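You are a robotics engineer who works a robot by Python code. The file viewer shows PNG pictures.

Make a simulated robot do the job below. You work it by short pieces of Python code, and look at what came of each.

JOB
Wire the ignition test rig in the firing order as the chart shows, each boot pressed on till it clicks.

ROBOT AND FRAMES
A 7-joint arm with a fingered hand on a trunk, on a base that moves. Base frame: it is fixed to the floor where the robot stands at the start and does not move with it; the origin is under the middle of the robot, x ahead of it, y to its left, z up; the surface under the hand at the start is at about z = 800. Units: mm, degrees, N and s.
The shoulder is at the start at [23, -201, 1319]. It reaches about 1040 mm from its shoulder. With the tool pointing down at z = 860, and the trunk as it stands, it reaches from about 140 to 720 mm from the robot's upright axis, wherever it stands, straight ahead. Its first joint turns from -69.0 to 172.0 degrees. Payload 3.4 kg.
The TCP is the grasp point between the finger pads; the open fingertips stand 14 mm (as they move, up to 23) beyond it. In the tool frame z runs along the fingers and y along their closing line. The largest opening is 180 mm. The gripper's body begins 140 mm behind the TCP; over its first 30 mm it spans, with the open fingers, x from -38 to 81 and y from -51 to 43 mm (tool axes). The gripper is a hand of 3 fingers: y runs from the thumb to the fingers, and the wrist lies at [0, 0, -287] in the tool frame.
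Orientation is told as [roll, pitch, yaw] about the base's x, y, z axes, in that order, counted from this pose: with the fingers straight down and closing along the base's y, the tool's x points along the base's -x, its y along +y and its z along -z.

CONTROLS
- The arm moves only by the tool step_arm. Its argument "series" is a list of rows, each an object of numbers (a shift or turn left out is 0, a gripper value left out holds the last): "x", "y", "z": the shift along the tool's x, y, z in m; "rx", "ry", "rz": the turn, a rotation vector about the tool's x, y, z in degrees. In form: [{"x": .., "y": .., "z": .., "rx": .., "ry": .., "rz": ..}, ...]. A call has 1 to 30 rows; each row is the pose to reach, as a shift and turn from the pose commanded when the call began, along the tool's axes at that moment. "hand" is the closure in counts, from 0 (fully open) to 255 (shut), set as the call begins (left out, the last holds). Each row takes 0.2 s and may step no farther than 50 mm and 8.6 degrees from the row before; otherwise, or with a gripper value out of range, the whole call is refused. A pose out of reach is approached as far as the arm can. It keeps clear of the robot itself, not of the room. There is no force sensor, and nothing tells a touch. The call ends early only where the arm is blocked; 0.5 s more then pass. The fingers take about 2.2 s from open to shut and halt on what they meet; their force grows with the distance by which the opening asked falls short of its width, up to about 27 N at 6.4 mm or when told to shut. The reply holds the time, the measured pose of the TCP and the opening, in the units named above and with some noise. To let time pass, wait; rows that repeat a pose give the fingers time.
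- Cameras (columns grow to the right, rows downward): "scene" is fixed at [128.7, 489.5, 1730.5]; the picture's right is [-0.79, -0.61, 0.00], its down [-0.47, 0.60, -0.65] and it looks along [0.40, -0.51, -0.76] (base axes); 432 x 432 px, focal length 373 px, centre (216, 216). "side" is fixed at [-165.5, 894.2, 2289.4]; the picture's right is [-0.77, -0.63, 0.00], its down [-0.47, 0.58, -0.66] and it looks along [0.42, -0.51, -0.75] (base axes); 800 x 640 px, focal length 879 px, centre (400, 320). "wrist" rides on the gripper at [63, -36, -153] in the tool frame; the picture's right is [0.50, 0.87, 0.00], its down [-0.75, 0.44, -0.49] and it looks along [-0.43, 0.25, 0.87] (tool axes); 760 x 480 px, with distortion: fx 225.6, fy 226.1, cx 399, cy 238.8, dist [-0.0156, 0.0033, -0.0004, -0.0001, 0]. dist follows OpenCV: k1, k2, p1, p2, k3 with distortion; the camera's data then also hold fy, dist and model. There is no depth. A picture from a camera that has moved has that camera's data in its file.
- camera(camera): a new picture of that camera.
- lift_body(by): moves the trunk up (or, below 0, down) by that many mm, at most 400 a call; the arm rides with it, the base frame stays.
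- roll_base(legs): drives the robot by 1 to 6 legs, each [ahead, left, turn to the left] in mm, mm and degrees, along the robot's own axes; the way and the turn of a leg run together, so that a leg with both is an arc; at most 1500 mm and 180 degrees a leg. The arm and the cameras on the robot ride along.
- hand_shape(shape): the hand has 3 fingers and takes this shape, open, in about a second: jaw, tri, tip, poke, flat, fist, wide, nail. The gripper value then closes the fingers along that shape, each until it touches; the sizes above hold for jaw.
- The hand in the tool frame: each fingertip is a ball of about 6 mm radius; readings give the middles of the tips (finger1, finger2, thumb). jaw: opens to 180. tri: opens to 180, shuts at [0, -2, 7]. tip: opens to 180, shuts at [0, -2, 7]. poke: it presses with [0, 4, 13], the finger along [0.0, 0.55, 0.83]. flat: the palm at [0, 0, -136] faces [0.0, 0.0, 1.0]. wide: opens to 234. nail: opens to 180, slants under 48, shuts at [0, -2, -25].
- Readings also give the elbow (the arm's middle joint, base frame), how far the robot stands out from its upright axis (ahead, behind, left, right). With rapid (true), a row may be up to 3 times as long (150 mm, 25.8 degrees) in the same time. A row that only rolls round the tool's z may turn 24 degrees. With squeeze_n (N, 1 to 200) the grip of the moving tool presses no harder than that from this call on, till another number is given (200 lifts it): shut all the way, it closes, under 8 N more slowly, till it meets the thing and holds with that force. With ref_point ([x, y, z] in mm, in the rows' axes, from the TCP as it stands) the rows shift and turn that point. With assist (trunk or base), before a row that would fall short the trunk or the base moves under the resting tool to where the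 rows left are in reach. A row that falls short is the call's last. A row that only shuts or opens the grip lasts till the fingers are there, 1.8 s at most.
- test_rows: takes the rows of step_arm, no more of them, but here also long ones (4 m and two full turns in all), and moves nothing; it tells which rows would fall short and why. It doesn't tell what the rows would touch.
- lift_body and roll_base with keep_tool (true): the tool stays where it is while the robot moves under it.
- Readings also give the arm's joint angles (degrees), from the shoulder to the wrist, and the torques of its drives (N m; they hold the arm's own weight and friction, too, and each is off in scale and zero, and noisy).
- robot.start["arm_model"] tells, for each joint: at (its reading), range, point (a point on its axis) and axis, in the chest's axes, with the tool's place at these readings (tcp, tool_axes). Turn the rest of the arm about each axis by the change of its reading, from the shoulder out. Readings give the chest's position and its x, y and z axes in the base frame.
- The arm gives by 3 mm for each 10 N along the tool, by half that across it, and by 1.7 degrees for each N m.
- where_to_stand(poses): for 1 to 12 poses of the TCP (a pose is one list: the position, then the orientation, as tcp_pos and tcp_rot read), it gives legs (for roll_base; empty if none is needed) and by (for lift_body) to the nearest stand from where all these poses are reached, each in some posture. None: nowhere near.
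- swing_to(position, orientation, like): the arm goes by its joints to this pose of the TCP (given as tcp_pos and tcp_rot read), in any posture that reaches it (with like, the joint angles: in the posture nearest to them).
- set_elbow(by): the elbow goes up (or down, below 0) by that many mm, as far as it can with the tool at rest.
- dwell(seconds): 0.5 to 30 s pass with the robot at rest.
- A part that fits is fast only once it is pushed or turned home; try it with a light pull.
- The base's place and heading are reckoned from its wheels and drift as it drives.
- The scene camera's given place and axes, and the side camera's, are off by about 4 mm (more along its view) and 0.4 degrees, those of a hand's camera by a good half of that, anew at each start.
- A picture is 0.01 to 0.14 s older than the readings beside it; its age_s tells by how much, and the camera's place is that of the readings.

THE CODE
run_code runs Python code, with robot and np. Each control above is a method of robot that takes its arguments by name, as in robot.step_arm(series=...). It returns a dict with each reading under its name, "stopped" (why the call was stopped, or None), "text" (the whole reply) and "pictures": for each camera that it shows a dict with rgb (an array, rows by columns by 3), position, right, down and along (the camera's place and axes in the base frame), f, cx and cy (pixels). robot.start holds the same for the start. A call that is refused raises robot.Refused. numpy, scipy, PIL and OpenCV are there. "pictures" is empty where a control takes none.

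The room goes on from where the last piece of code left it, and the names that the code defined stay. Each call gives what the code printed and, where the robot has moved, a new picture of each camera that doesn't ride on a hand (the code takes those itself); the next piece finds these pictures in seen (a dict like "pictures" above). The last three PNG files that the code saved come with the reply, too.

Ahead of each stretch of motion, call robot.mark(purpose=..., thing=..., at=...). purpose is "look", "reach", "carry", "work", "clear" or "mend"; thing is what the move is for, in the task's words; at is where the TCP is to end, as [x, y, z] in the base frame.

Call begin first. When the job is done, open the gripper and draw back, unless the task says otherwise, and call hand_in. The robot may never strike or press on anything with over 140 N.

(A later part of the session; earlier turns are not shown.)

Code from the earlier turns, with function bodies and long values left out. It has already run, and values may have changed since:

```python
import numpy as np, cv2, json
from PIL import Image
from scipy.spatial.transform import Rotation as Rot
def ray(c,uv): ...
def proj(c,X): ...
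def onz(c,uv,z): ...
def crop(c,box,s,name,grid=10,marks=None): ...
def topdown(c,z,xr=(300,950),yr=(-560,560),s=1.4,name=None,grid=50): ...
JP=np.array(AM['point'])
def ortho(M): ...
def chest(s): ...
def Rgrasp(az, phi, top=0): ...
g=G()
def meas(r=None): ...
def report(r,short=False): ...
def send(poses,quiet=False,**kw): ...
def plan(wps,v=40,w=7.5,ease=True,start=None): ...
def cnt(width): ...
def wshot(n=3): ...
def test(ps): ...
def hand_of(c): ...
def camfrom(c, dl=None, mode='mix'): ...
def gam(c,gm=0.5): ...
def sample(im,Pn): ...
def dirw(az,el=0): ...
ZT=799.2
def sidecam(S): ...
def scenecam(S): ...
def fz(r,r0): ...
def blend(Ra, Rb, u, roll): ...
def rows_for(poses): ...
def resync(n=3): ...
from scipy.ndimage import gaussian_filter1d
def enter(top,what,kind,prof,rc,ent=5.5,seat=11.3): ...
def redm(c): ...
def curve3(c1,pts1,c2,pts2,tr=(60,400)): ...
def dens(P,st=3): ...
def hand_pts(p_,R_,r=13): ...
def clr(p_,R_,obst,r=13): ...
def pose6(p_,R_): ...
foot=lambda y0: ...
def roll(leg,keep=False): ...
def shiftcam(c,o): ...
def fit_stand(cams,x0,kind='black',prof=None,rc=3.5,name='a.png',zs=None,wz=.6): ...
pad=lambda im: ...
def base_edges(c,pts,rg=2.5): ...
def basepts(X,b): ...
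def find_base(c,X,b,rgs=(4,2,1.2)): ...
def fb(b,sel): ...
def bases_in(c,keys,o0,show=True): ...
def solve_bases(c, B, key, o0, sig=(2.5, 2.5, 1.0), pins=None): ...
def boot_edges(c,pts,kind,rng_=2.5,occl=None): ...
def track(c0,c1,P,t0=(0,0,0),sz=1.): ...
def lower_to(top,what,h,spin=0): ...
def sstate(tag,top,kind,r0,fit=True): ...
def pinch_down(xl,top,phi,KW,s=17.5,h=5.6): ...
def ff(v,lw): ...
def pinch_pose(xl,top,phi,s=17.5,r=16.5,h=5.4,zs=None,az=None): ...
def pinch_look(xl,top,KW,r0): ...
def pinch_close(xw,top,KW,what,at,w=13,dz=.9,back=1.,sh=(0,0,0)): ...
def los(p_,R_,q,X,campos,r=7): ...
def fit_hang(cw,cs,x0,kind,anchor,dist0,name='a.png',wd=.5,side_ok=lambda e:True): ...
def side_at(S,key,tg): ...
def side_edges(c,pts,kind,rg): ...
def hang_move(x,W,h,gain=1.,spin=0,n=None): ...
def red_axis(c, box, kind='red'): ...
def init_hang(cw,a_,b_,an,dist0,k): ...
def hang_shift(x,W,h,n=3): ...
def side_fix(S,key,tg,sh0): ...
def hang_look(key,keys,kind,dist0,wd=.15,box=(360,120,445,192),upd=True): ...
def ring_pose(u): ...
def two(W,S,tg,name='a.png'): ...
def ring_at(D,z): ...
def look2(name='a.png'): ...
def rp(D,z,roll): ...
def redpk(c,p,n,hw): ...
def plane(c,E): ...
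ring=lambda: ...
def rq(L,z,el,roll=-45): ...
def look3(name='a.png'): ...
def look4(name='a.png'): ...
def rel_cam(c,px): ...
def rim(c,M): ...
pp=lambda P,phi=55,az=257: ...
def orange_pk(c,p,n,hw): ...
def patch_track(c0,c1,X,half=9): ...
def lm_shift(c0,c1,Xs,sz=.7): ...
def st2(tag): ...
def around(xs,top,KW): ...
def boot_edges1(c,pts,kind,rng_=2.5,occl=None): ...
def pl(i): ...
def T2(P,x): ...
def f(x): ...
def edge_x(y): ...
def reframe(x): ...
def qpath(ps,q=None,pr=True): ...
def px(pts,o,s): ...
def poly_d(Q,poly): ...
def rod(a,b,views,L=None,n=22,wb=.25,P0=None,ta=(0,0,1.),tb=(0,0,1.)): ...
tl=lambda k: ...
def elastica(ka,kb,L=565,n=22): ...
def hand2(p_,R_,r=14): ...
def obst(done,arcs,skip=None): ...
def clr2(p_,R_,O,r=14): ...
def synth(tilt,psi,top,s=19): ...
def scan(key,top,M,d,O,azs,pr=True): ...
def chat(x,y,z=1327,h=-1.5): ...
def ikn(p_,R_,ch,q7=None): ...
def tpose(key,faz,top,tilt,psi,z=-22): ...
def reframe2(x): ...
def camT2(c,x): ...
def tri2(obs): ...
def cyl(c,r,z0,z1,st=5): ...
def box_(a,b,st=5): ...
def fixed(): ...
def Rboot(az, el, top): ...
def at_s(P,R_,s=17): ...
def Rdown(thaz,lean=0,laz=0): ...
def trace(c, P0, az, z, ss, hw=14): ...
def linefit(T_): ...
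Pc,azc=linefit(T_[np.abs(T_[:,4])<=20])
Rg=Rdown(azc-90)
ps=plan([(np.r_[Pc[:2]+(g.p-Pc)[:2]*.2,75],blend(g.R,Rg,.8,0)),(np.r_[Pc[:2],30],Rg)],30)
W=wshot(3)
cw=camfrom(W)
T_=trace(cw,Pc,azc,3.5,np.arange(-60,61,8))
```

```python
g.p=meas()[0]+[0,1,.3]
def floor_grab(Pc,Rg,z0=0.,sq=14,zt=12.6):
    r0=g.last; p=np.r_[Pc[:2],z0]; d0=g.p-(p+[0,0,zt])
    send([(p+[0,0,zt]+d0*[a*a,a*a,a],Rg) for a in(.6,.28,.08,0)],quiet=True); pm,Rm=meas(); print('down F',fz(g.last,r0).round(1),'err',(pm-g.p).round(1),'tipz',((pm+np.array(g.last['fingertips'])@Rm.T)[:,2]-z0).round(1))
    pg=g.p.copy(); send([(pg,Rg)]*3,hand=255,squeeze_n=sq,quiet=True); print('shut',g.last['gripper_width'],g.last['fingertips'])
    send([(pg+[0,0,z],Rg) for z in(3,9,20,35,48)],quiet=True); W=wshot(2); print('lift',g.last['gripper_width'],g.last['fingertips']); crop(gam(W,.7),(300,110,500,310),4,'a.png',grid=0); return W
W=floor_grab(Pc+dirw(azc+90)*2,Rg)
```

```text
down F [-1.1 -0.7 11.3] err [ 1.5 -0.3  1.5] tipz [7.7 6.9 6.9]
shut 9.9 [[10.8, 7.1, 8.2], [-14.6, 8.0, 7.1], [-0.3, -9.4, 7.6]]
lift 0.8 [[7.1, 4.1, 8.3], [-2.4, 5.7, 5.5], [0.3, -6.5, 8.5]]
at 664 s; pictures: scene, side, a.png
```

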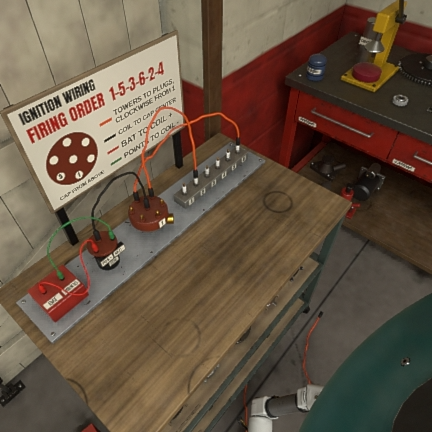

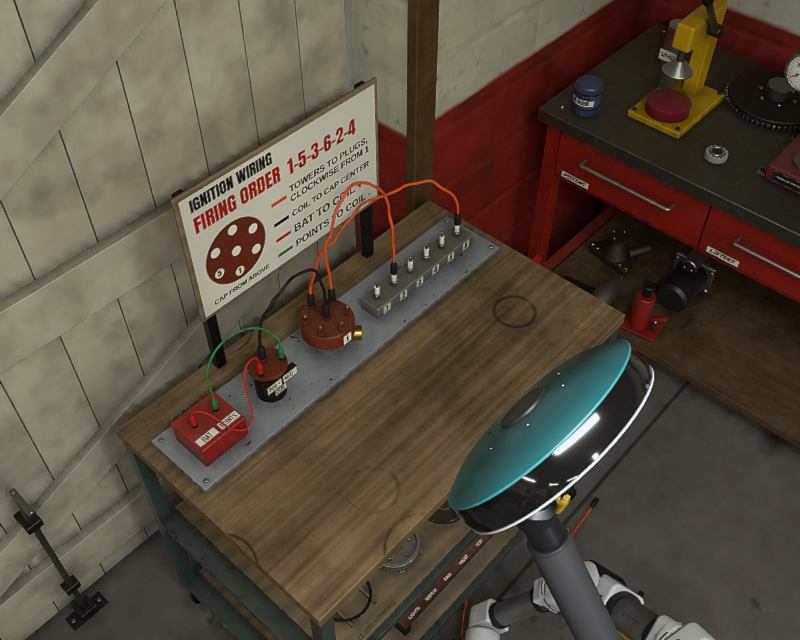

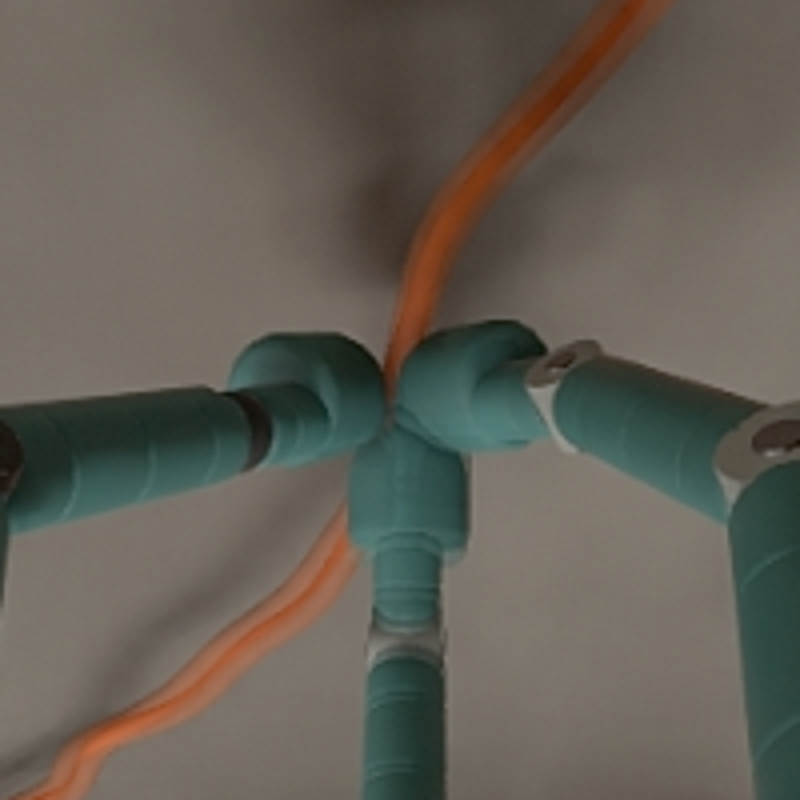

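```python
W=wshot(2); cw=camfrom(W); print(g.last['gripper_width'],g.last['fingertips']); crop(gam(W,.7),(250,60,550,360),3,'a.png',grid=0); T_=trace(cw,Pc,azc,3.5,np.arange(-70,71,10),25); print(T_.round(1))
```

```text
0.8 [[7.1, 4.1, 8.3], [-2.4, 5.7, 5.5], [0.3, -6.5, 8.5]]
[[216.9 131.5   3.5   7.5 -70. ]
 [210.9 139.8   3.5   7.8 -60. ]
 [204.9 148.2   3.5   7.5 -50. ]
 [198.5 156.1   3.5   8.2 -40. ]
 [191.2 163.    3.5   8.5 -30. ]
 [182.7 168.5   3.5   9.2 -20. ]
 [173.  172.5   3.5   9.2 -10. ]]
at 664 s; pictures: a.png
```

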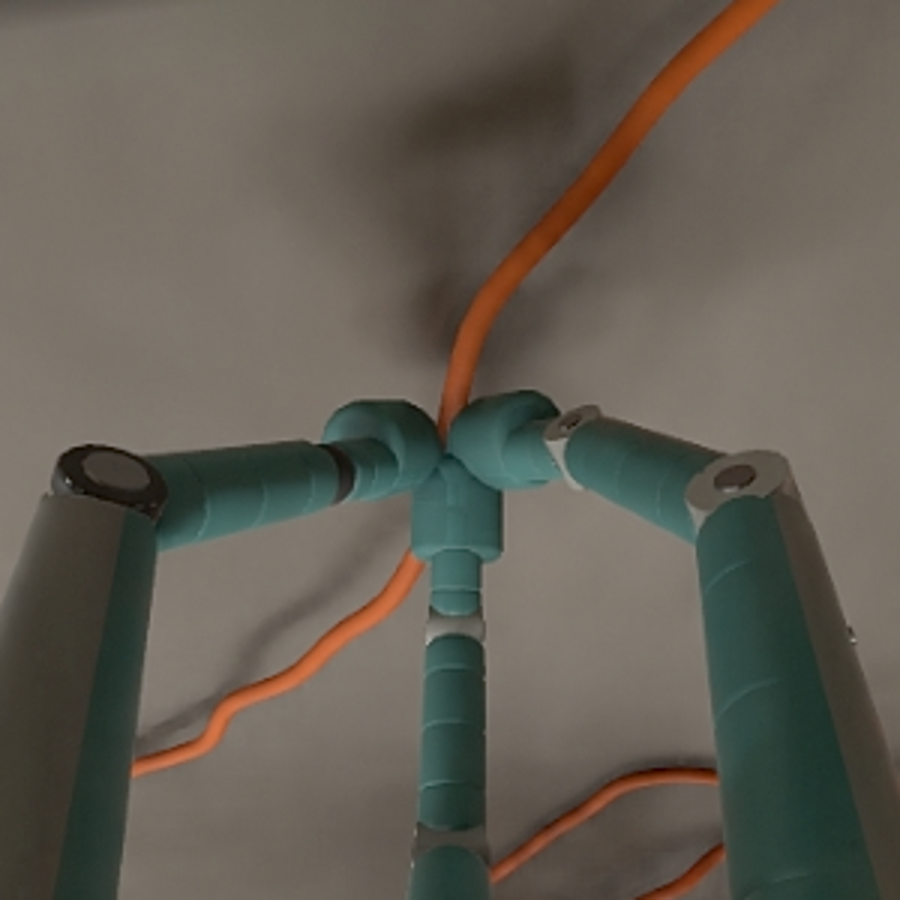

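```python
robot.mark(purpose="mend",thing="fallen plug lead: carry back to the bench",at=[520,40,815])
R1=Rdown(15,25,0); R2=Rdown(5,55,0)
ps=plan([(g.p+[-15,15,70],g.R),(np.array([100,200,330.]),R1),(np.array([130,170,620.]),R2)],38,7); qpath(ps); test(ps); send(ps,squeeze_n=7)
W=wshot(1); Image.fromarray(gam(W,.7)['rgb']).save('a.png')
```

```text
[[  85   28 -115   51  -96   36  -17    0]
 [  95   41 -116   84 -120   41   19    0]
 [  93   55 -106  113 -146   54   53    0]
 [  92   64 -101  133 -159   67   71    0]
 [   7   24   13  142 -154   75   -1   25]
 [   9   21   29  142 -134   71  -10   66]] [  11   29   30  142 -130   69   -3   72]
would fall short: row 13, 14, 15, 16, 17, 18 (row 13: joint 4, 5 at its end (1 is at the shoulder); short by 32.0 mm and 3.0 degrees; the last pose is in reach with the trunk moved by 100.0 mm; with assist the robot looks for a place from which the rows are in reach)
fingertips at the last pose, as now bent (base frame): [[133.0, 164.0, 611.0], [129.0, 168.0, 615.0], [138.0, 171.0, 620.0]]
t 667.7 pos [104.2 193.4 449. ] err [ -25.8   23.4 -171. ] rot [-3.8 17.4  4.5] w 0.3 stop None
  q [96.3, 68.9, -98.2, 144.6, -162.0, 73.4, 75.5] tau [10.55, 6.11, 6.36, 4.87, 0.19, -0.21, 0.13] elbow [-126.7, -140.8, 803.4] tips [[7.1, 4.1, 8.3], [2.7, 4.1, 4.3], [0.3, -6.2, 8.4]] chest [-260.3, 409.4, 893.7]
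at 668 s; pictures: scene, side, a.png
```

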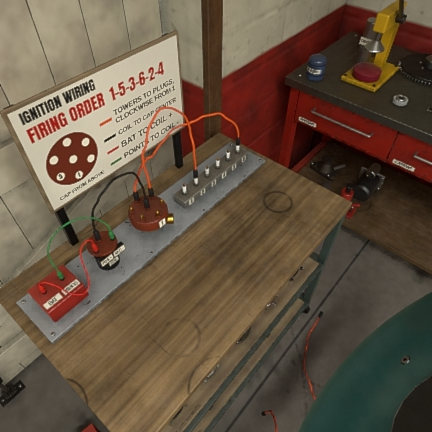

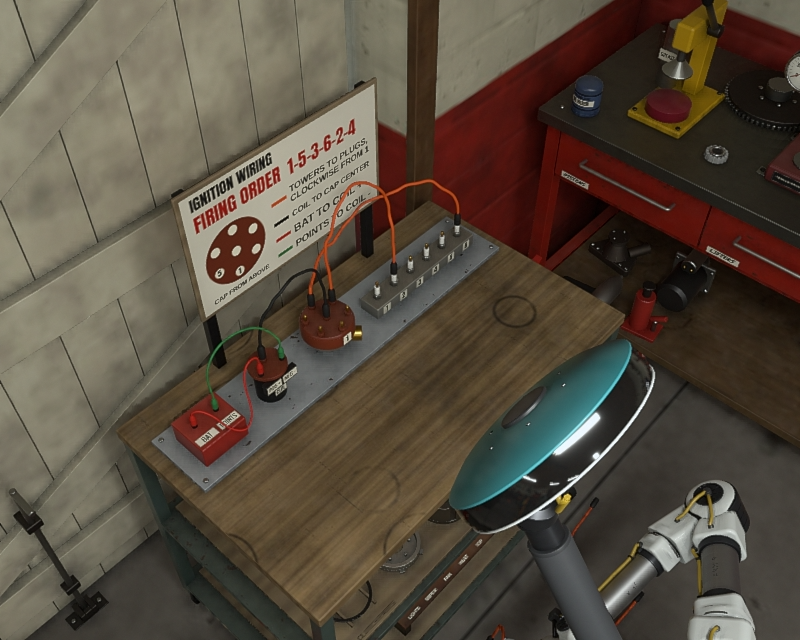

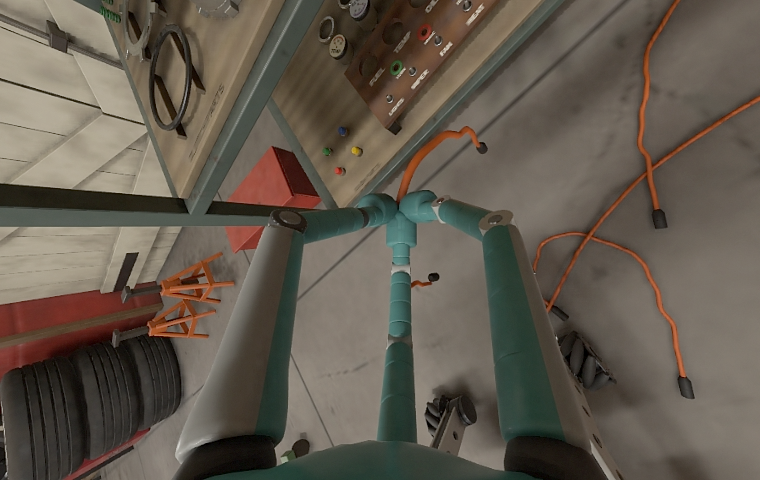

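```python
def ok(ps):
    if len(ps)>30: ps=[ps[int(round(i))] for i in np.linspace(0,len(ps)-1,30)]
    t=robot.test_rows(series=rows_for(ps))['text']
    if 'every row' not in t: print(t.split('\n')[0]); return False
    return True
def rs(): 
    W=wshot(3); hp,hR=hand_of(W); pm,Rm=meas(); g.p=pm*.7+hp*.3+[0,0,.3]; g.R=ortho(hR+2*Rm); return W
r=robot.lift_body(by=115); g.last=r; print(r['stopped']); rs(); report(r); ch=chest(r); print((ch[0]+ch[1]@JP[1]).round())
wA=[(np.array([160,60,680.]),Rgrasp(-10,38,0)),(np.array([200,-100,900.]),Rgrasp(-25,20,0)),(np.array([250,-130,1170.]),Rgrasp(-22,8,0)),(np.array([400,-115,1235.]),Rgrasp(-15,8,0)),(np.array([565,-95,1215.]),Rgrasp(-12,8,0))]
psA=plan(wA,42,7); print(len(psA),ok(psA)); qpath(psA)
wB=[(np.array([565,-70,1120.]),Rgrasp(-10,14,0)),(np.array([565,20,950.]),Rgrasp(-7,24,0)),(np.array([565,60,830.]),Rgrasp(-5,32,0))]
print(ok(psA[::2]+plan(wB,45,7,start=psA[-1])))
```

```text
None
t 672.9 pos [103.2 192.2 562.1] err [ 0.2 -0.6 -0.6] rot [-0.  0.  0.] w 0.3 stop None
  q [45.5, 64.8, -52.6, 134.6, -156.0, 71.0, 53.4] tau [10.89, 14.7, 7.68, 5.33, 0.32, -0.36, 0.11] elbow [-237.3, -123.9, 847.6] tips [[7.1, 4.1, 8.3], [2.7, 4.1, 4.3], [0.3, -6.2, 8.4]] chest [-328.5, 411.3, 1010.3]
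[-320.  216. 1005.]
28 True
[[  45   68  -51  134 -155   68   55    0]
 [  46   83  -43  136 -155   61   74    0]
 [  52   98  -38  133 -152   55   81    0]
 [  58  103  -29  128 -143   56   75    0]
 [  60   93   -7  115 -128   62   48    0]
 [  93   63  -16   94 -137   73   19    0]
 [ 106   43  -23   62 -143   59    4    0]] [ 111   34  -23   42 -144   48   -5    0]
True
at 677 s; pictures: scene, side
```

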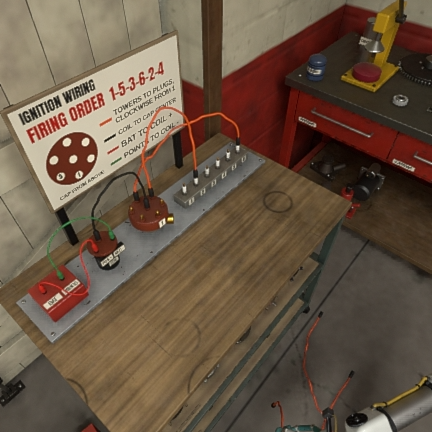

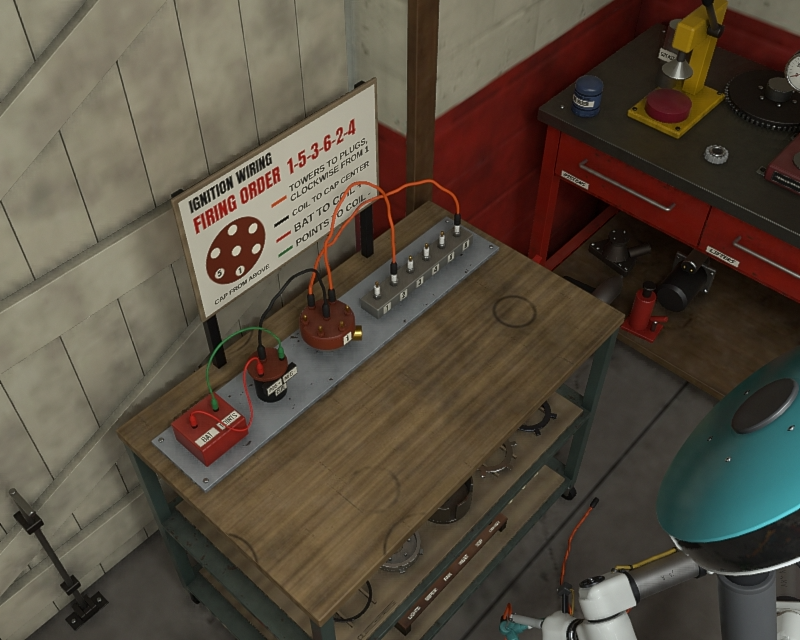

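```python
psA=plan(wA,40,7); send(psA[:30]); 
if len(psA)>30: send(psA[30:])
W=wshot(1); Image.fromarray(gam(W,.7)['rgb']).save('a.png')
```

```text
t 685.9 pos [ 564.6  -95.2 1218.9] err [-0.4 -0.2  3.9] rot [-0.4 -0.  -0.5] w 0.3 stop None
  q [110.6, 33.6, -22.7, 44.8, -146.1, 49.5, -3.4] tau [29.8, -0.85, 4.81, 6.71, 1.02, -0.75, 0.02] elbow [-5.8, -2.8, 1044.2] tips [[7.1, 4.1, 8.3], [2.7, 4.1, 4.3], [0.4, -5.6, 7.9]] chest [-326.0, 411.6, 1011.7]
at 686 s; pictures: scene, side, a.png
```

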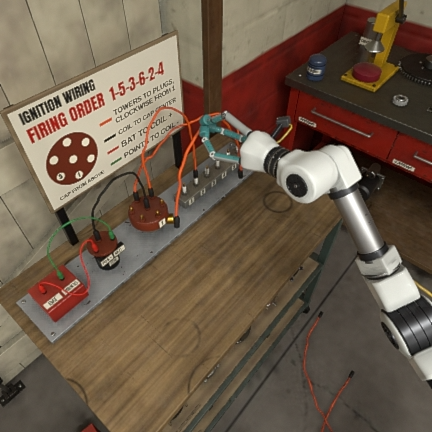

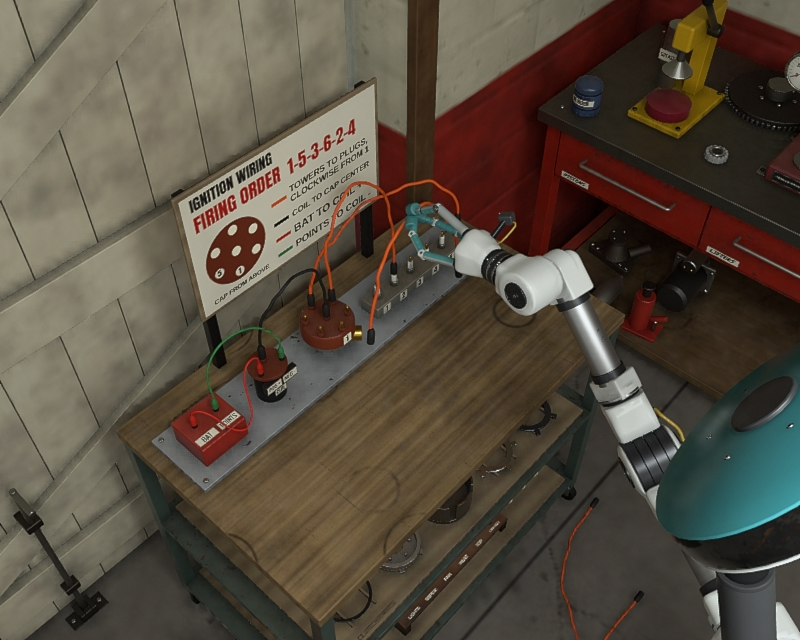

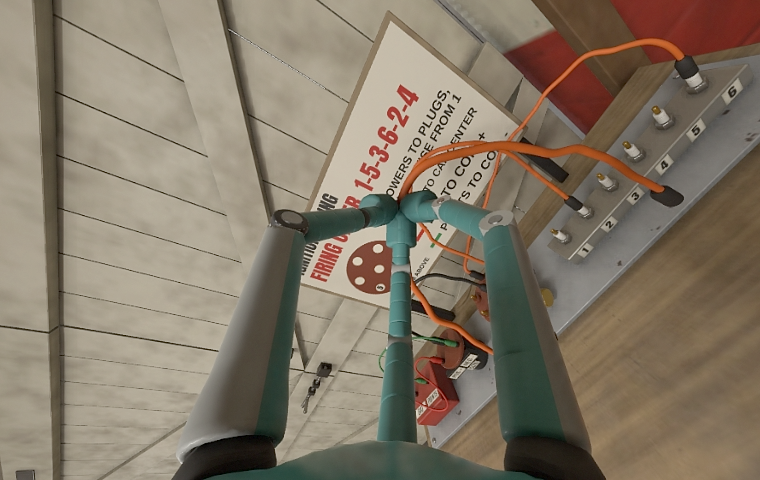

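```python
cs=sidecam(seen['side']); cc=scenecam(seen['scene']); cw=camfrom(W)
def onx(c,uv,x): o,d_=ray(c,uv); return o+d_*(x-o[0])/d_[0]
print(onx(cs,(371,343),565).round(),onx(cc,(176,227),565).round(), onx(cw,(678,200),565).round(),onx(cw,(678,200),590).round(),cw['position'].round(),g.last['robot x, y, heading'])
print(tri2([(cs,(371,343)),(cc,(176,227))]))
crop(gam(cs,.8),(340,170,540,370),5,'a.png',grid=20,marks=proj(cs,[meas()[0]+meas()[1][:,2]*9]));
```

```text
[565.  62. 996.] [565.  62. 998.] [ 565. -237.  955.] [ 590. -255.  904.] [ 410. -124. 1271.] [-434.1, 422.1, -2.3]
(array([567.8,  58.6, 992.2]), np.float64(0.3))
at 686 s; pictures: a.png
```

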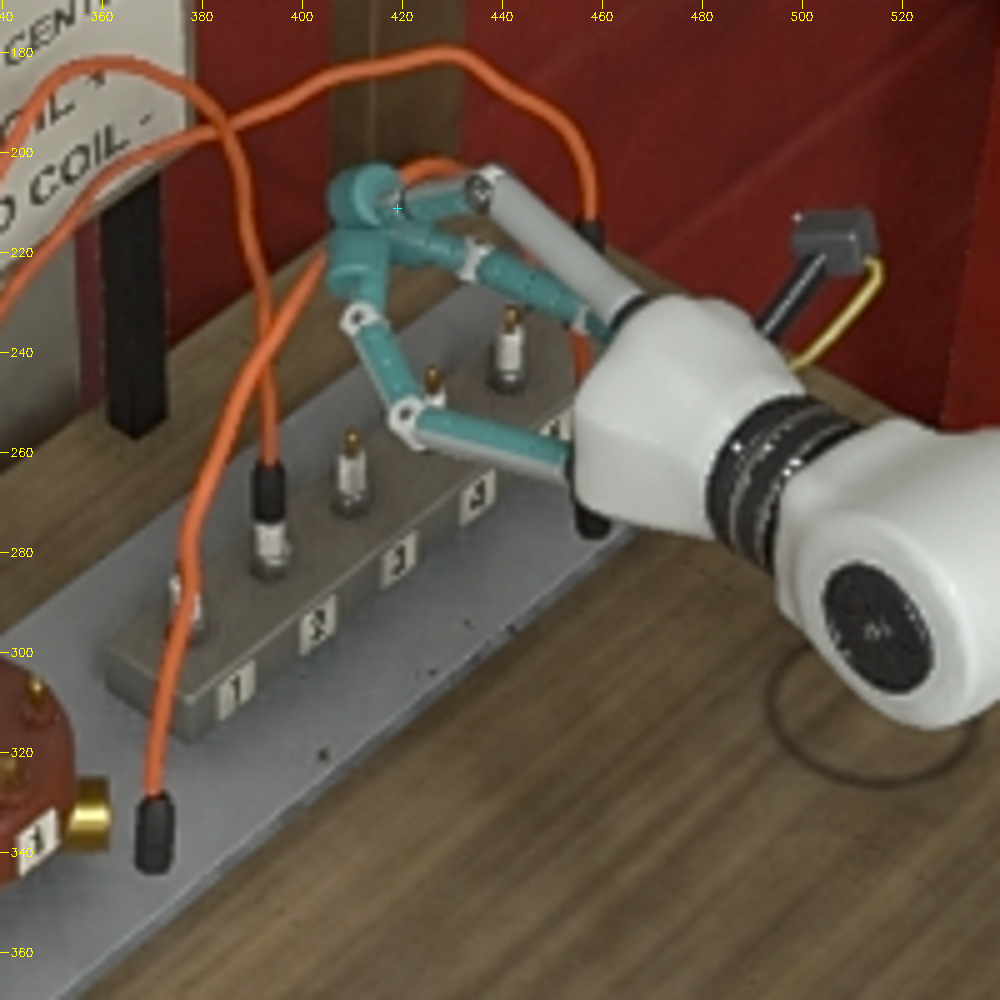

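```python
def Rr(az,el,ro): return Rot.from_rotvec(dirw(az)*np.radians(ro)).as_matrix()@Rgrasp(az,el,0)
wB=[(np.array([566,-125,1160.]),Rr(-9,11,25)),(np.array([568,-100,1090.]),Rr(-8,14,36)),(np.array([572,-10,1010.]),Rr(-6,18,38)),(np.array([574,45,950.]),Rr(-5,21,34)),(np.array([574,15,885.]),Rr(-5,26,18)),(np.array([574,-25,845.]),Rr(-5,30,4)),(np.array([574,-35,826.]),Rr(-5,32,0))]
ps=plan(wB,26,6)
if ok(ps): send(ps)
W=wshot(1); Image.fromarray(gam(W,.7)['rgb']).save('a.png')
```

```text
t 694.2 pos [573.2 -34.9 826.9] err [-0.8  0.1  0.9] rot [0.  0.2 0.2] w 0.3 stop None
  q [84.2, 33.4, -23.1, 48.6, -137.9, 50.8, -5.9] tau [28.99, 5.96, 5.76, 6.84, 1.05, -0.59, 0.1] elbow [-20.1, -0.2, 893.2] tips [[5.2, 3.8, 8.6], [0.5, 4.6, 4.5], [-0.3, -4.2, 8.0]] chest [-325.6, 412.2, 1012.2]
at 694 s; pictures: scene, side, a.png
```

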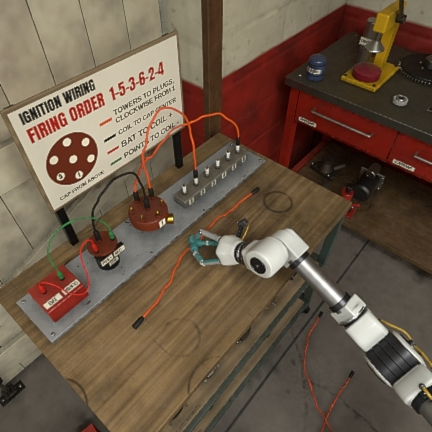

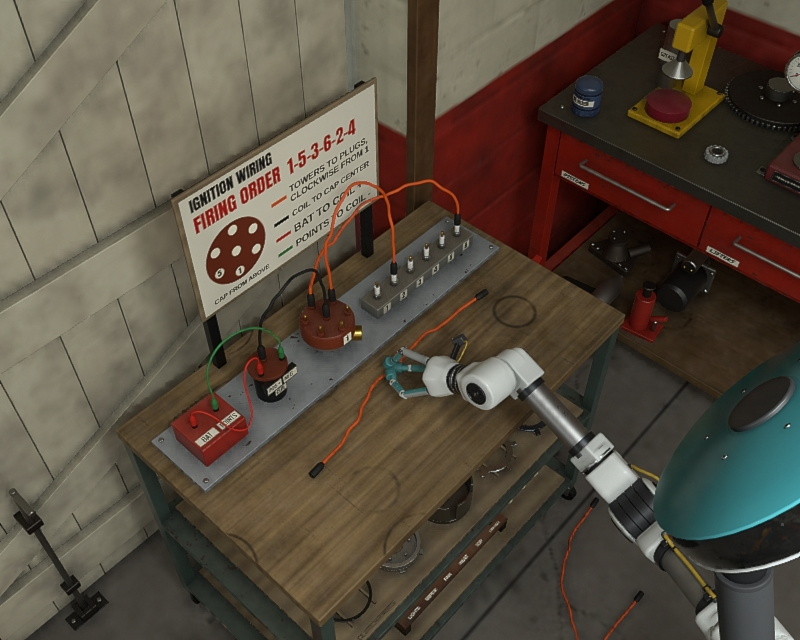

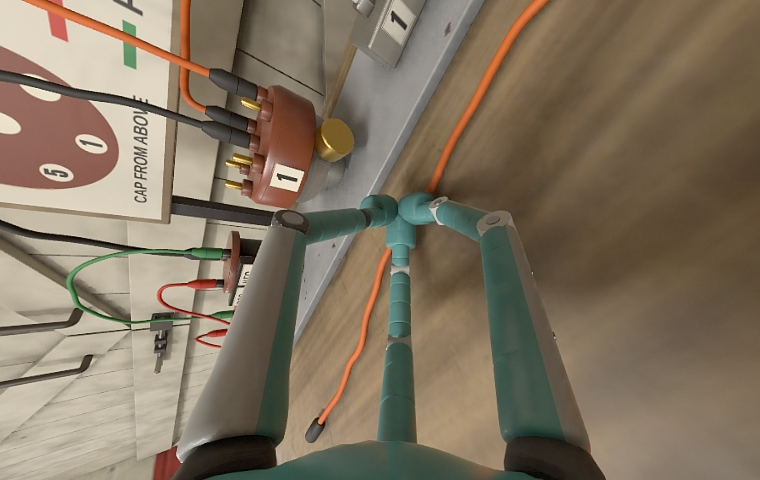

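```python
robot.mark(purpose="mend",thing="second fallen plug lead: reach its cable on the floor",at=[-38,5,14])
wC=[(g.p+[-40,0,30],g.R),(np.array([380,-70,880.]),Rgrasp(-15,30,0)),(np.array([215,-120,780.]),Rgrasp(-25,36,0)),(np.array([130,-110,560.]),Rgrasp(-15,55,0)),(np.array([10,-20,280.]),Rdown(8,6,-20))]
ps=plan(wC,44,7.5); print(len(ps)); qpath(ps)
if ok(ps):
    send(ps,hand=cnt(34)); r=robot.lift_body(by=-113); g.last=r; W=rs(); report(r)
    W=wshot(3); cw=camfrom(W); Image.fromarray(gam(W,.65)['rgb']).save('b.png'); topdown(gam(cw,.6),5,(-420,250),(-380,330),1.4,'a.png',50)
```

```text
24
[[  82   36  -23   53 -137   53   -4    0]
 [  63   56  -15   94 -140   67   24    0]
 [  31   91  -10  114 -134   55   59    0]
 [  25   99  -26  114 -134   39   66    0]
 [  19   85  -32  101 -124   35   38    0]
 [  24   67  -40   87 -123   45   14    0]] [  27   59  -45   79 -125   49    6    0]
t 700.2 pos [  9.6 -22.5 281.6] err [-0.4 -2.5  1.6] rot [-0.2 -0.1 -0.3] w 33.2 stop None
  q [23.5, 57.6, -38.8, 80.8, -127.6, 51.5, 6.2] tau [9.37, 21.53, 6.94, 4.23, 0.95, -0.18, 0.07] elbow [-291.8, -99.4, 783.4] tips [[19.1, 11.3, 7.4], [-20.0, 11.9, 6.9], [0.0, -23.7, 7.6]] chest [-328.6, 410.7, 1011.0]
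t 702.3 pos [ 10.6 -22.7 168.6] err [ 0.4 -0.9 -0.3] rot [-0. -0. -0.] w 33.2 stop None
  q [25.0, 61.2, -31.8, 89.0, -130.3, 49.3, 10.0] tau [5.5, 21.91, 6.67, 4.25, 0.87, -0.27, 0.07] elbow [-274.9, -113.3, 687.7] tips [[19.1, 11.3, 7.4], [-20.0, 11.9, 6.9], [0.0, -23.7, 7.6]] chest [-263.8, 408.2, 898.6]
at 702 s; pictures: scene, side, b.png, a.png
```

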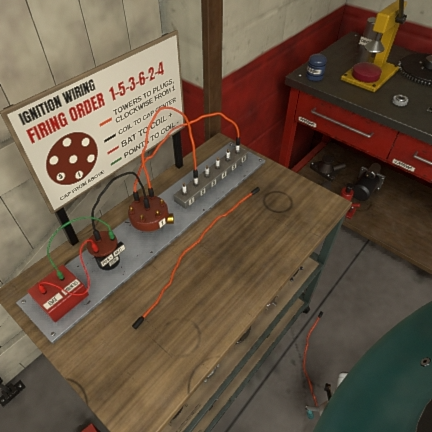

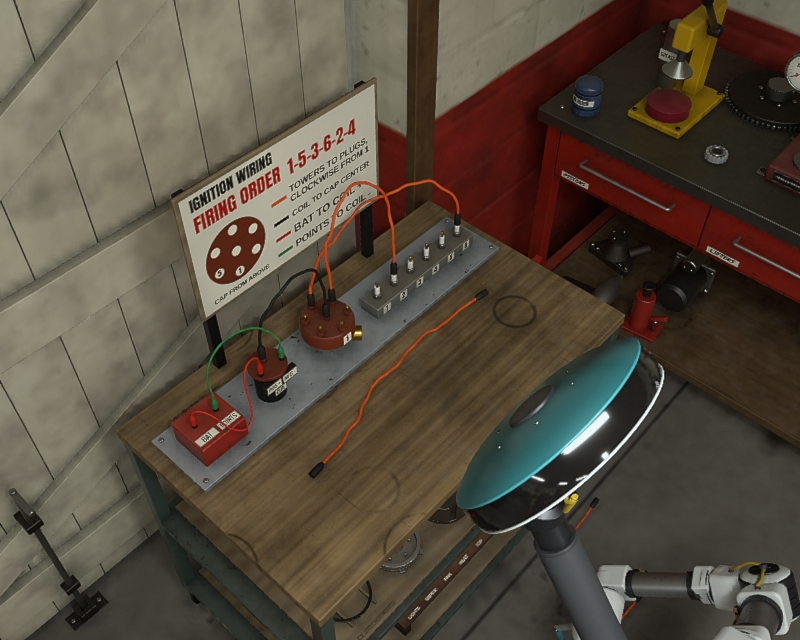

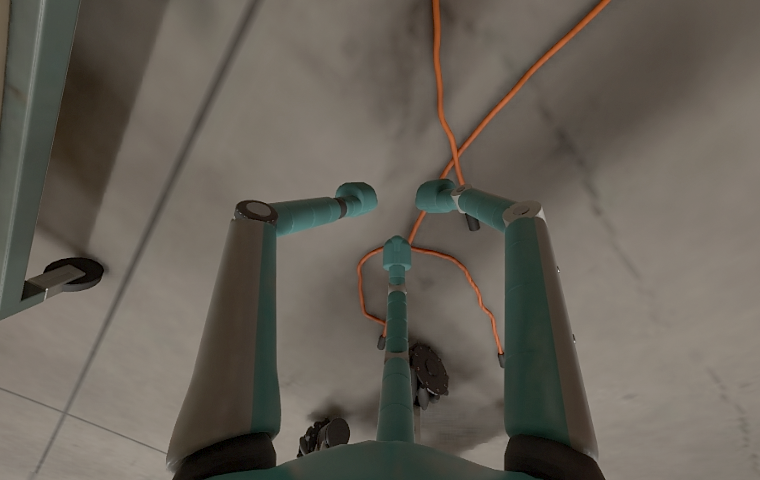

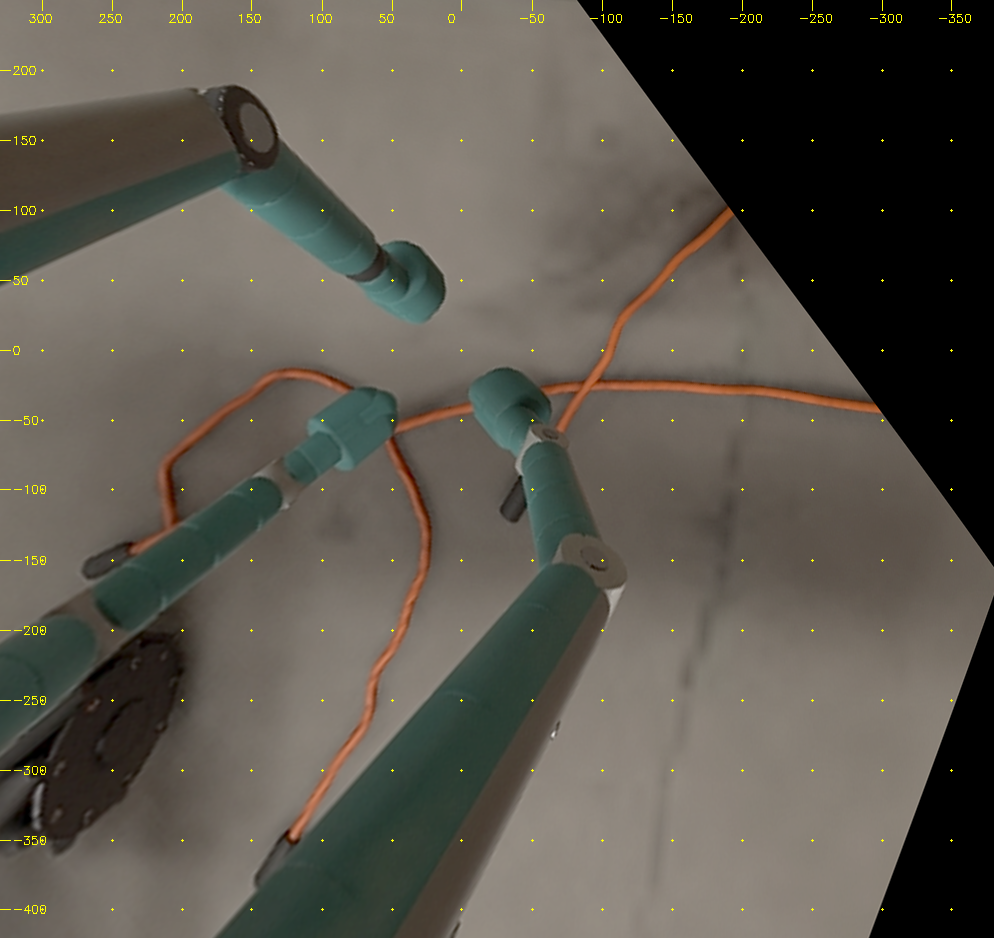

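```python
Pc=np.array([-42,-10,5.]); azc=102; Rg=Rdown(azc-90)
ps=plan([(np.r_[Pc[:2]+(g.p-Pc)[:2]*.2,85],blend(g.R,Rg,.8,0)),(np.r_[Pc[:2],34],Rg)],32)
if ok(ps+[(np.r_[Pc[:2],10],Rg)]):
    send(ps,hand=cnt(28)); W=wshot(3); cw=camfrom(W); T_=trace(cw,Pc,azc,6,np.arange(-48,49,8)); print(T_.round(1)); crop(gam(W,.7),(300,100,500,300),4,'b.png',grid=0,marks=proj(cw,T_[:,:3]))
```

```text
t 704.0 pos [-40.8 -10.1  32.4] err [ 1.2 -0.1 -1.6] rot [-0.1 -0.   0.2] w 27.9 stop None
  q [29.9, 46.0, -38.0, 61.7, -126.2, 40.5, -10.9] tau [5.4, 19.37, 5.17, 3.96, 0.71, -0.23, 0.11] elbow [-256.7, -50.3, 608.3] tips [[16.7, 10.1, 7.3], [-17.3, 10.7, 6.7], [-0.2, -20.2, 6.9]] chest [-264.1, 408.5, 898.6]
[[-28.4 -56.2   6.    6.5 -48. ]
 [-30.3 -48.4   6.    7.5 -40. ]
 [-31.7 -40.5   6.    7.5 -32. ]
 [-33.2 -32.7   6.    7.2 -24. ]
 [-35.1 -24.9   6.    7.8 -16. ]
 [-37.  -17.1   6.    6.8  -8. ]
 [-38.5  -9.2   6.    7.8   0. ]
 [-40.5  -1.5   6.    8.5   8. ]
 [-42.1   6.3   6.    7.5  16. ]
 [-44.4  14.    6.    7.2  24. ]
 [-46.5  21.8   6.    8.   32. ]
 [-49.   29.4   6.    8.2  40. ]
 [-51.2  37.1   6.    7.   48. ]]
at 704 s; pictures: scene, side, b.png
```

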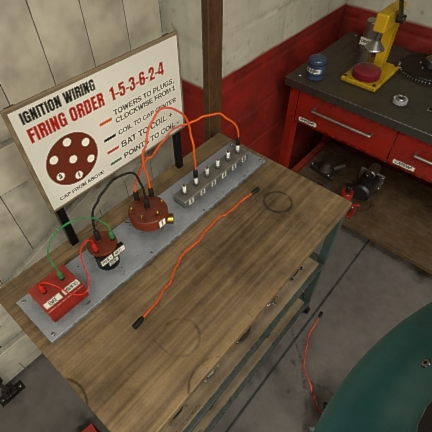

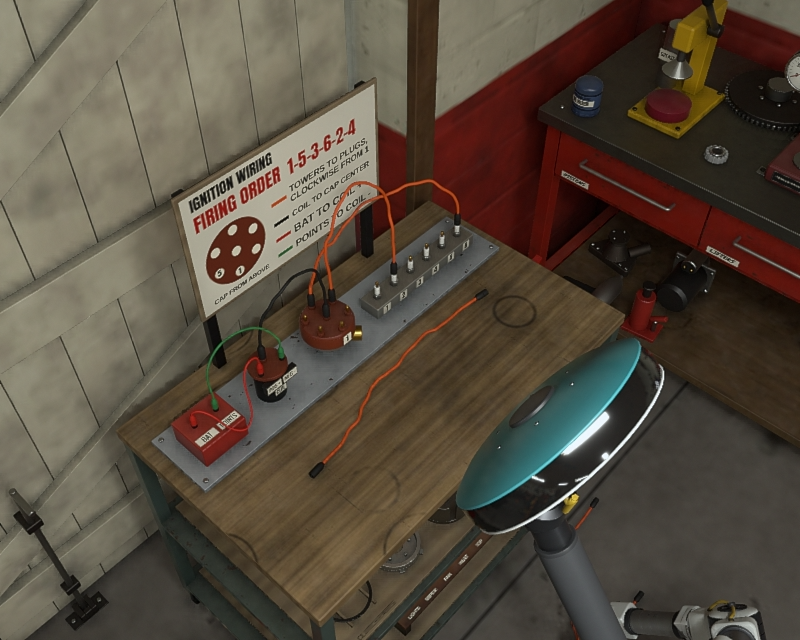

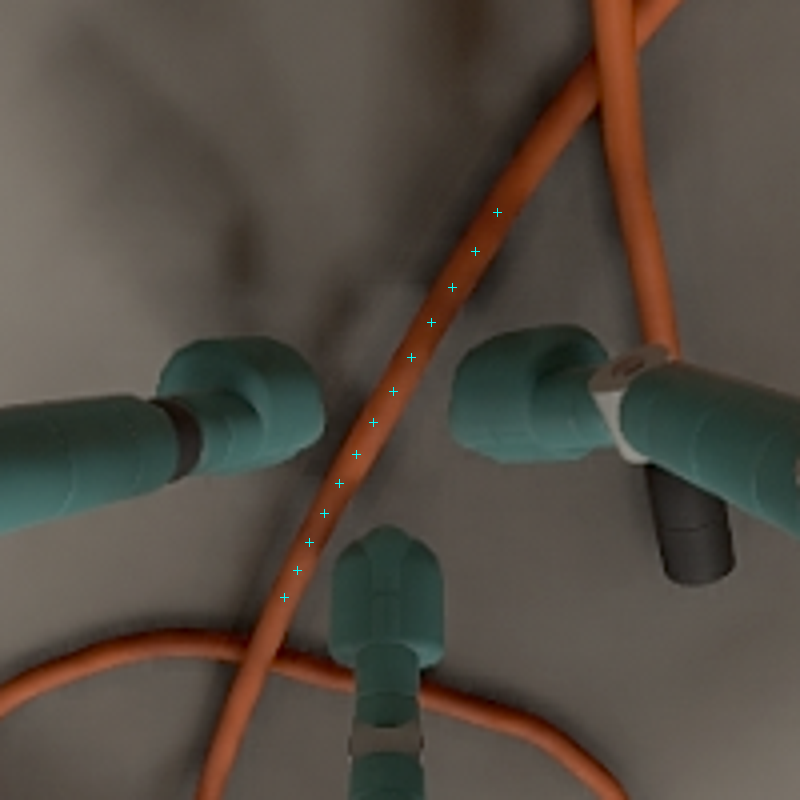

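```python
g.p=meas()[0]+[0,0,.3]
Pc,azc=linefit(T_[np.abs(T_[:,4])<=16])
W=floor_grab(Pc+dirw(azc+90)*2,Rg,sq=9,zt=13.9)
```

```text
down F [-0.2 -0.5  3.1] err [-1.6  0.6  1.2] tipz [7.8 8.3 8.2]
shut 0.0 [[9.3, 4.8, 7.8], [-7.2, 5.2, 7.7], [0.3, -5.5, 7.8]]
lift 0.0 [[4.4, 5.0, 8.9], [-3.2, 5.6, 7.2], [0.2, -2.4, 8.0]]
at 708 s; pictures: scene, side, a.png
```

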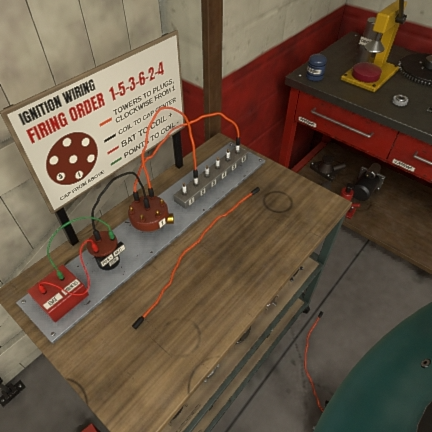

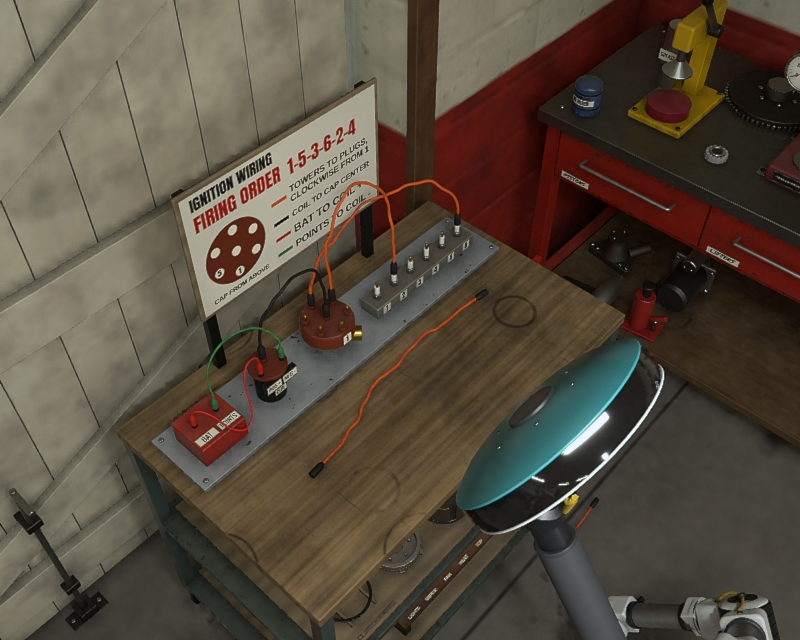

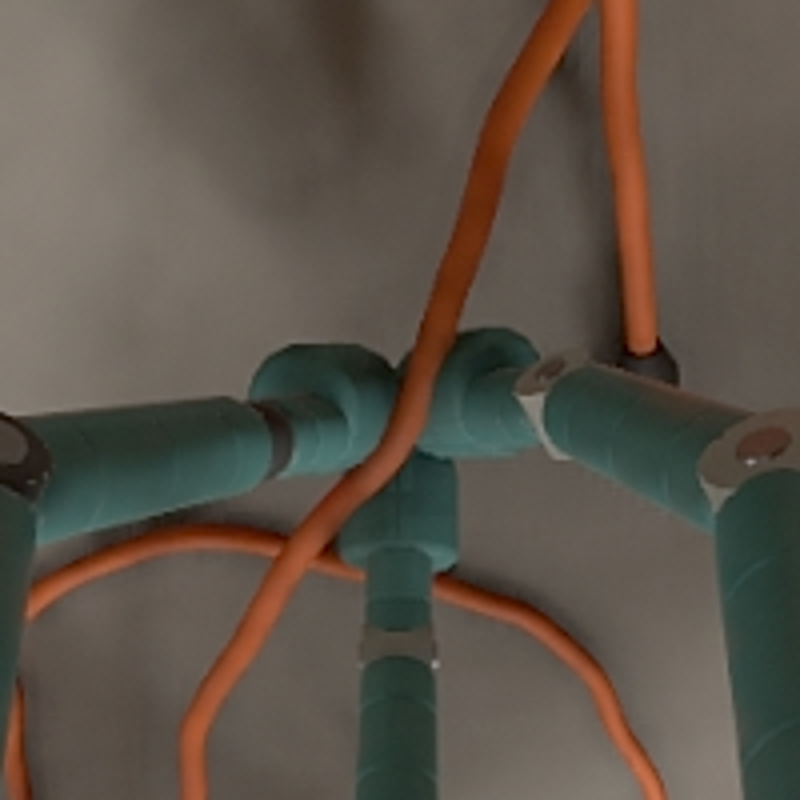

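```python
robot.mark(purpose="mend",thing="second fallen plug lead: carry back to the bench",at=[505,-30,820])
ps=plan([(g.p+[0,25,60],g.R),(np.array([0,45,220.]),Rdown(8,8,0)),(np.array([70,20,360.]),Rdown(0,25,-5))],34,7)
if ok(ps):
    send(ps); W=wshot(1); Image.fromarray(gam(W,.7)['rgb']).save('a.png')
```

```text
t 711.9 pos [ 67.4  20.4 362.4] err [-2.6  0.4  2.4] rot [ 0.2 -0.2  0.3] w 0.0 stop None
  q [8.6, 85.0, -15.3, 123.4, -143.4, 44.4, 53.3] tau [5.59, 22.01, 7.28, 4.1, 0.8, -0.38, 0.13] elbow [-267.1, -170.5, 838.8] tips [[3.6, 4.9, 7.8], [-3.2, 5.6, 7.2], [0.2, -2.4, 8.0]] chest [-263.0, 409.5, 898.4]
at 712 s; pictures: scene, side, a.png
```

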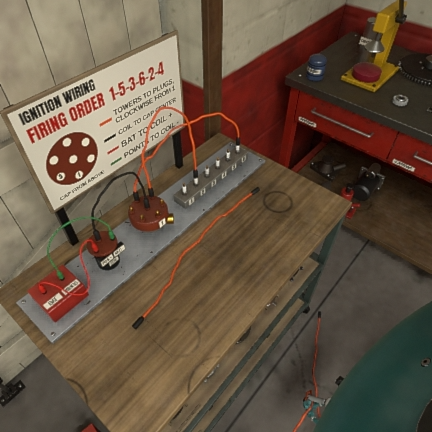

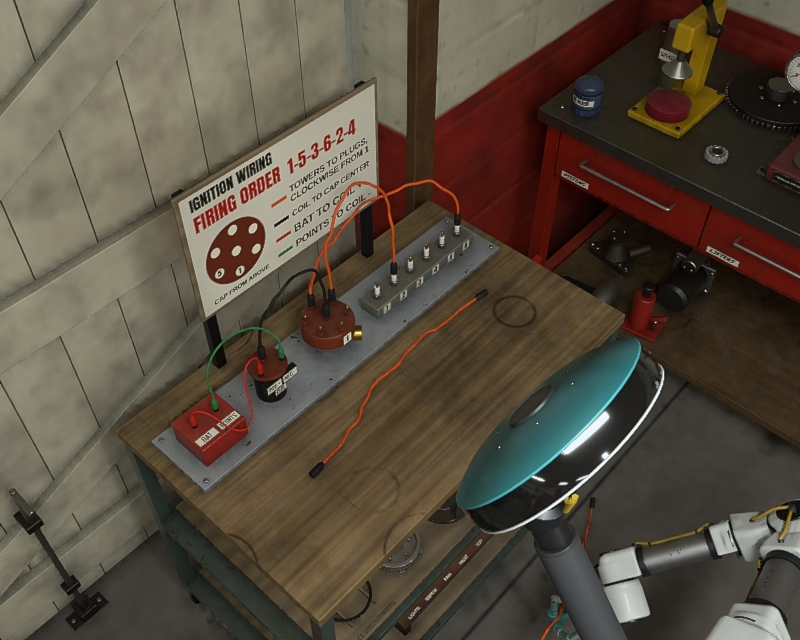

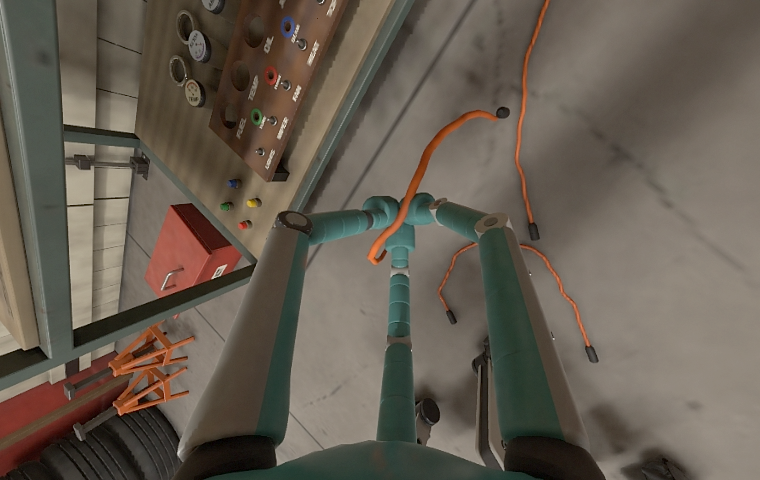

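```python
r=robot.lift_body(by=115); g.last=r; rs()
wA=[(np.array([140,-40,660.]),Rgrasp(-12,48,0)),(np.array([195,-120,900.]),Rgrasp(-25,30,0)),(np.array([255,-130,1120.]),Rgrasp(-22,22,0)),(np.array([380,-120,1165.]),Rgrasp(-14,20,0)),(np.array([497,-115,1150.]),Rgrasp(-8,20,0))]
ps=plan(wA,42,7); print(len(ps))
if ok(ps):
    send(ps); W=wshot(1); Image.fromarray(gam(W,.7)['rgb']).save('a.png')
```

```text
25
t 724.3 pos [ 494.9 -114.  1149.5] err [-2.1  1.  -0.5] rot [-0.1 -0.5 -0.1] w 0.0 stop None
  q [-31.9, 127.9, 61.0, 54.1, -79.7, 35.0, 6.5] tau [23.65, 13.59, 8.43, -0.14, 0.95, -0.79, 0.11] elbow [-122.4, -80.2, 1154.4] tips [[3.6, 4.9, 7.8], [-4.0, 5.3, 7.1], [0.2, -2.4, 8.0]] chest [-326.5, 410.4, 1011.2]
at 725 s; pictures: scene, side, a.png
```

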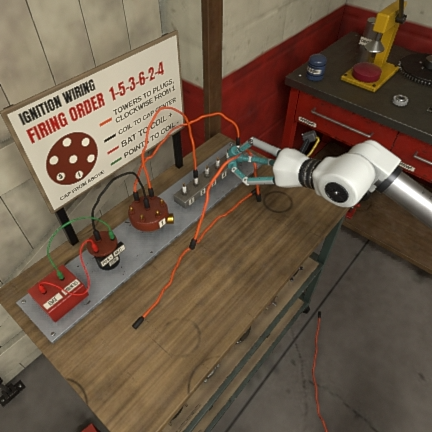

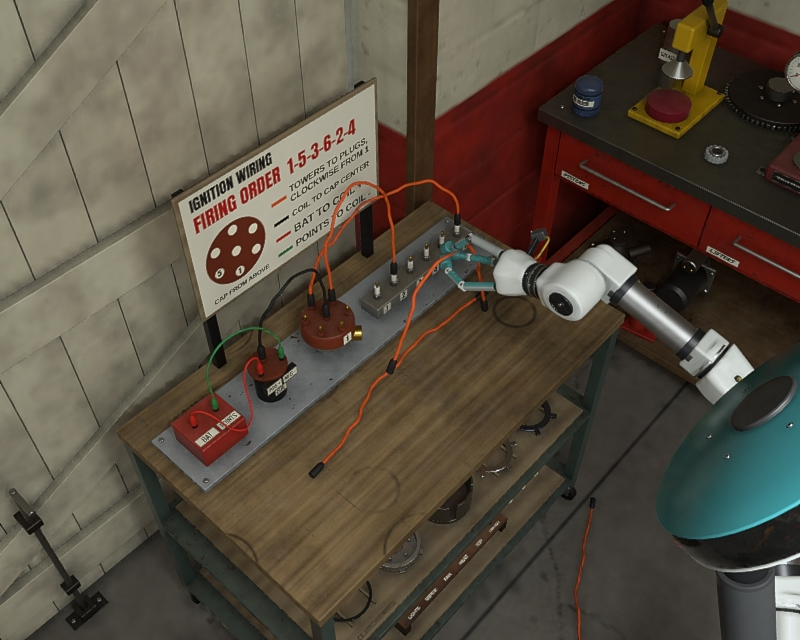

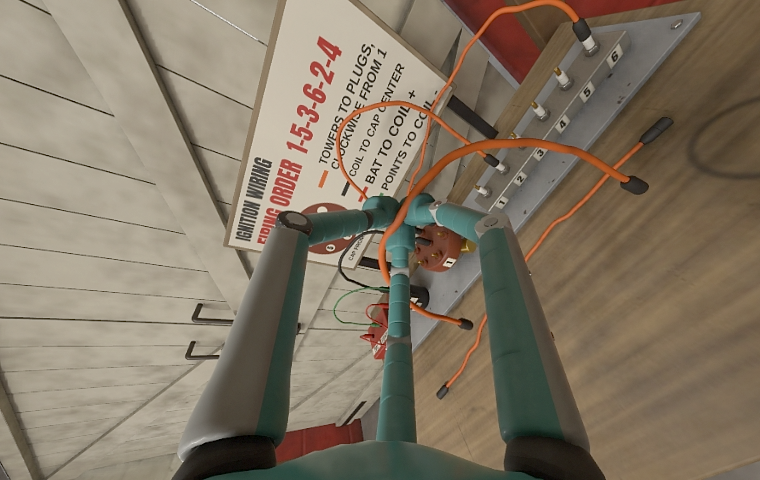

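```python
cs=sidecam(seen['side']); cc=scenecam(seen['scene']); cw=camfrom(W)
print(tri2([(cs,(390,372)),(cw,(472,326))]),tri2([(cs,(484,310)),(cw,(645,188))]))
print([onz(cs,u,ZT+8).round() for u in((313,474),(485,292),(365,400),(400,360))],[onz(cw,u,ZT+8).round() for u in((440,397),(670,120))])
```

```text
(array([541.4,  32.6, 894.9]), np.float64(0.3)) (array([ 498.4, -259. ,  852.3]), np.float64(3.1))
[array([547., 270., 807.]), array([ 558., -345.,  807.]), array([581.,  69., 807.]), array([589., -62., 807.])] [array([546., 259., 807.]), array([ 544., -362.,  807.])]
at 725 s; pictures: none, as the robot has not moved
```

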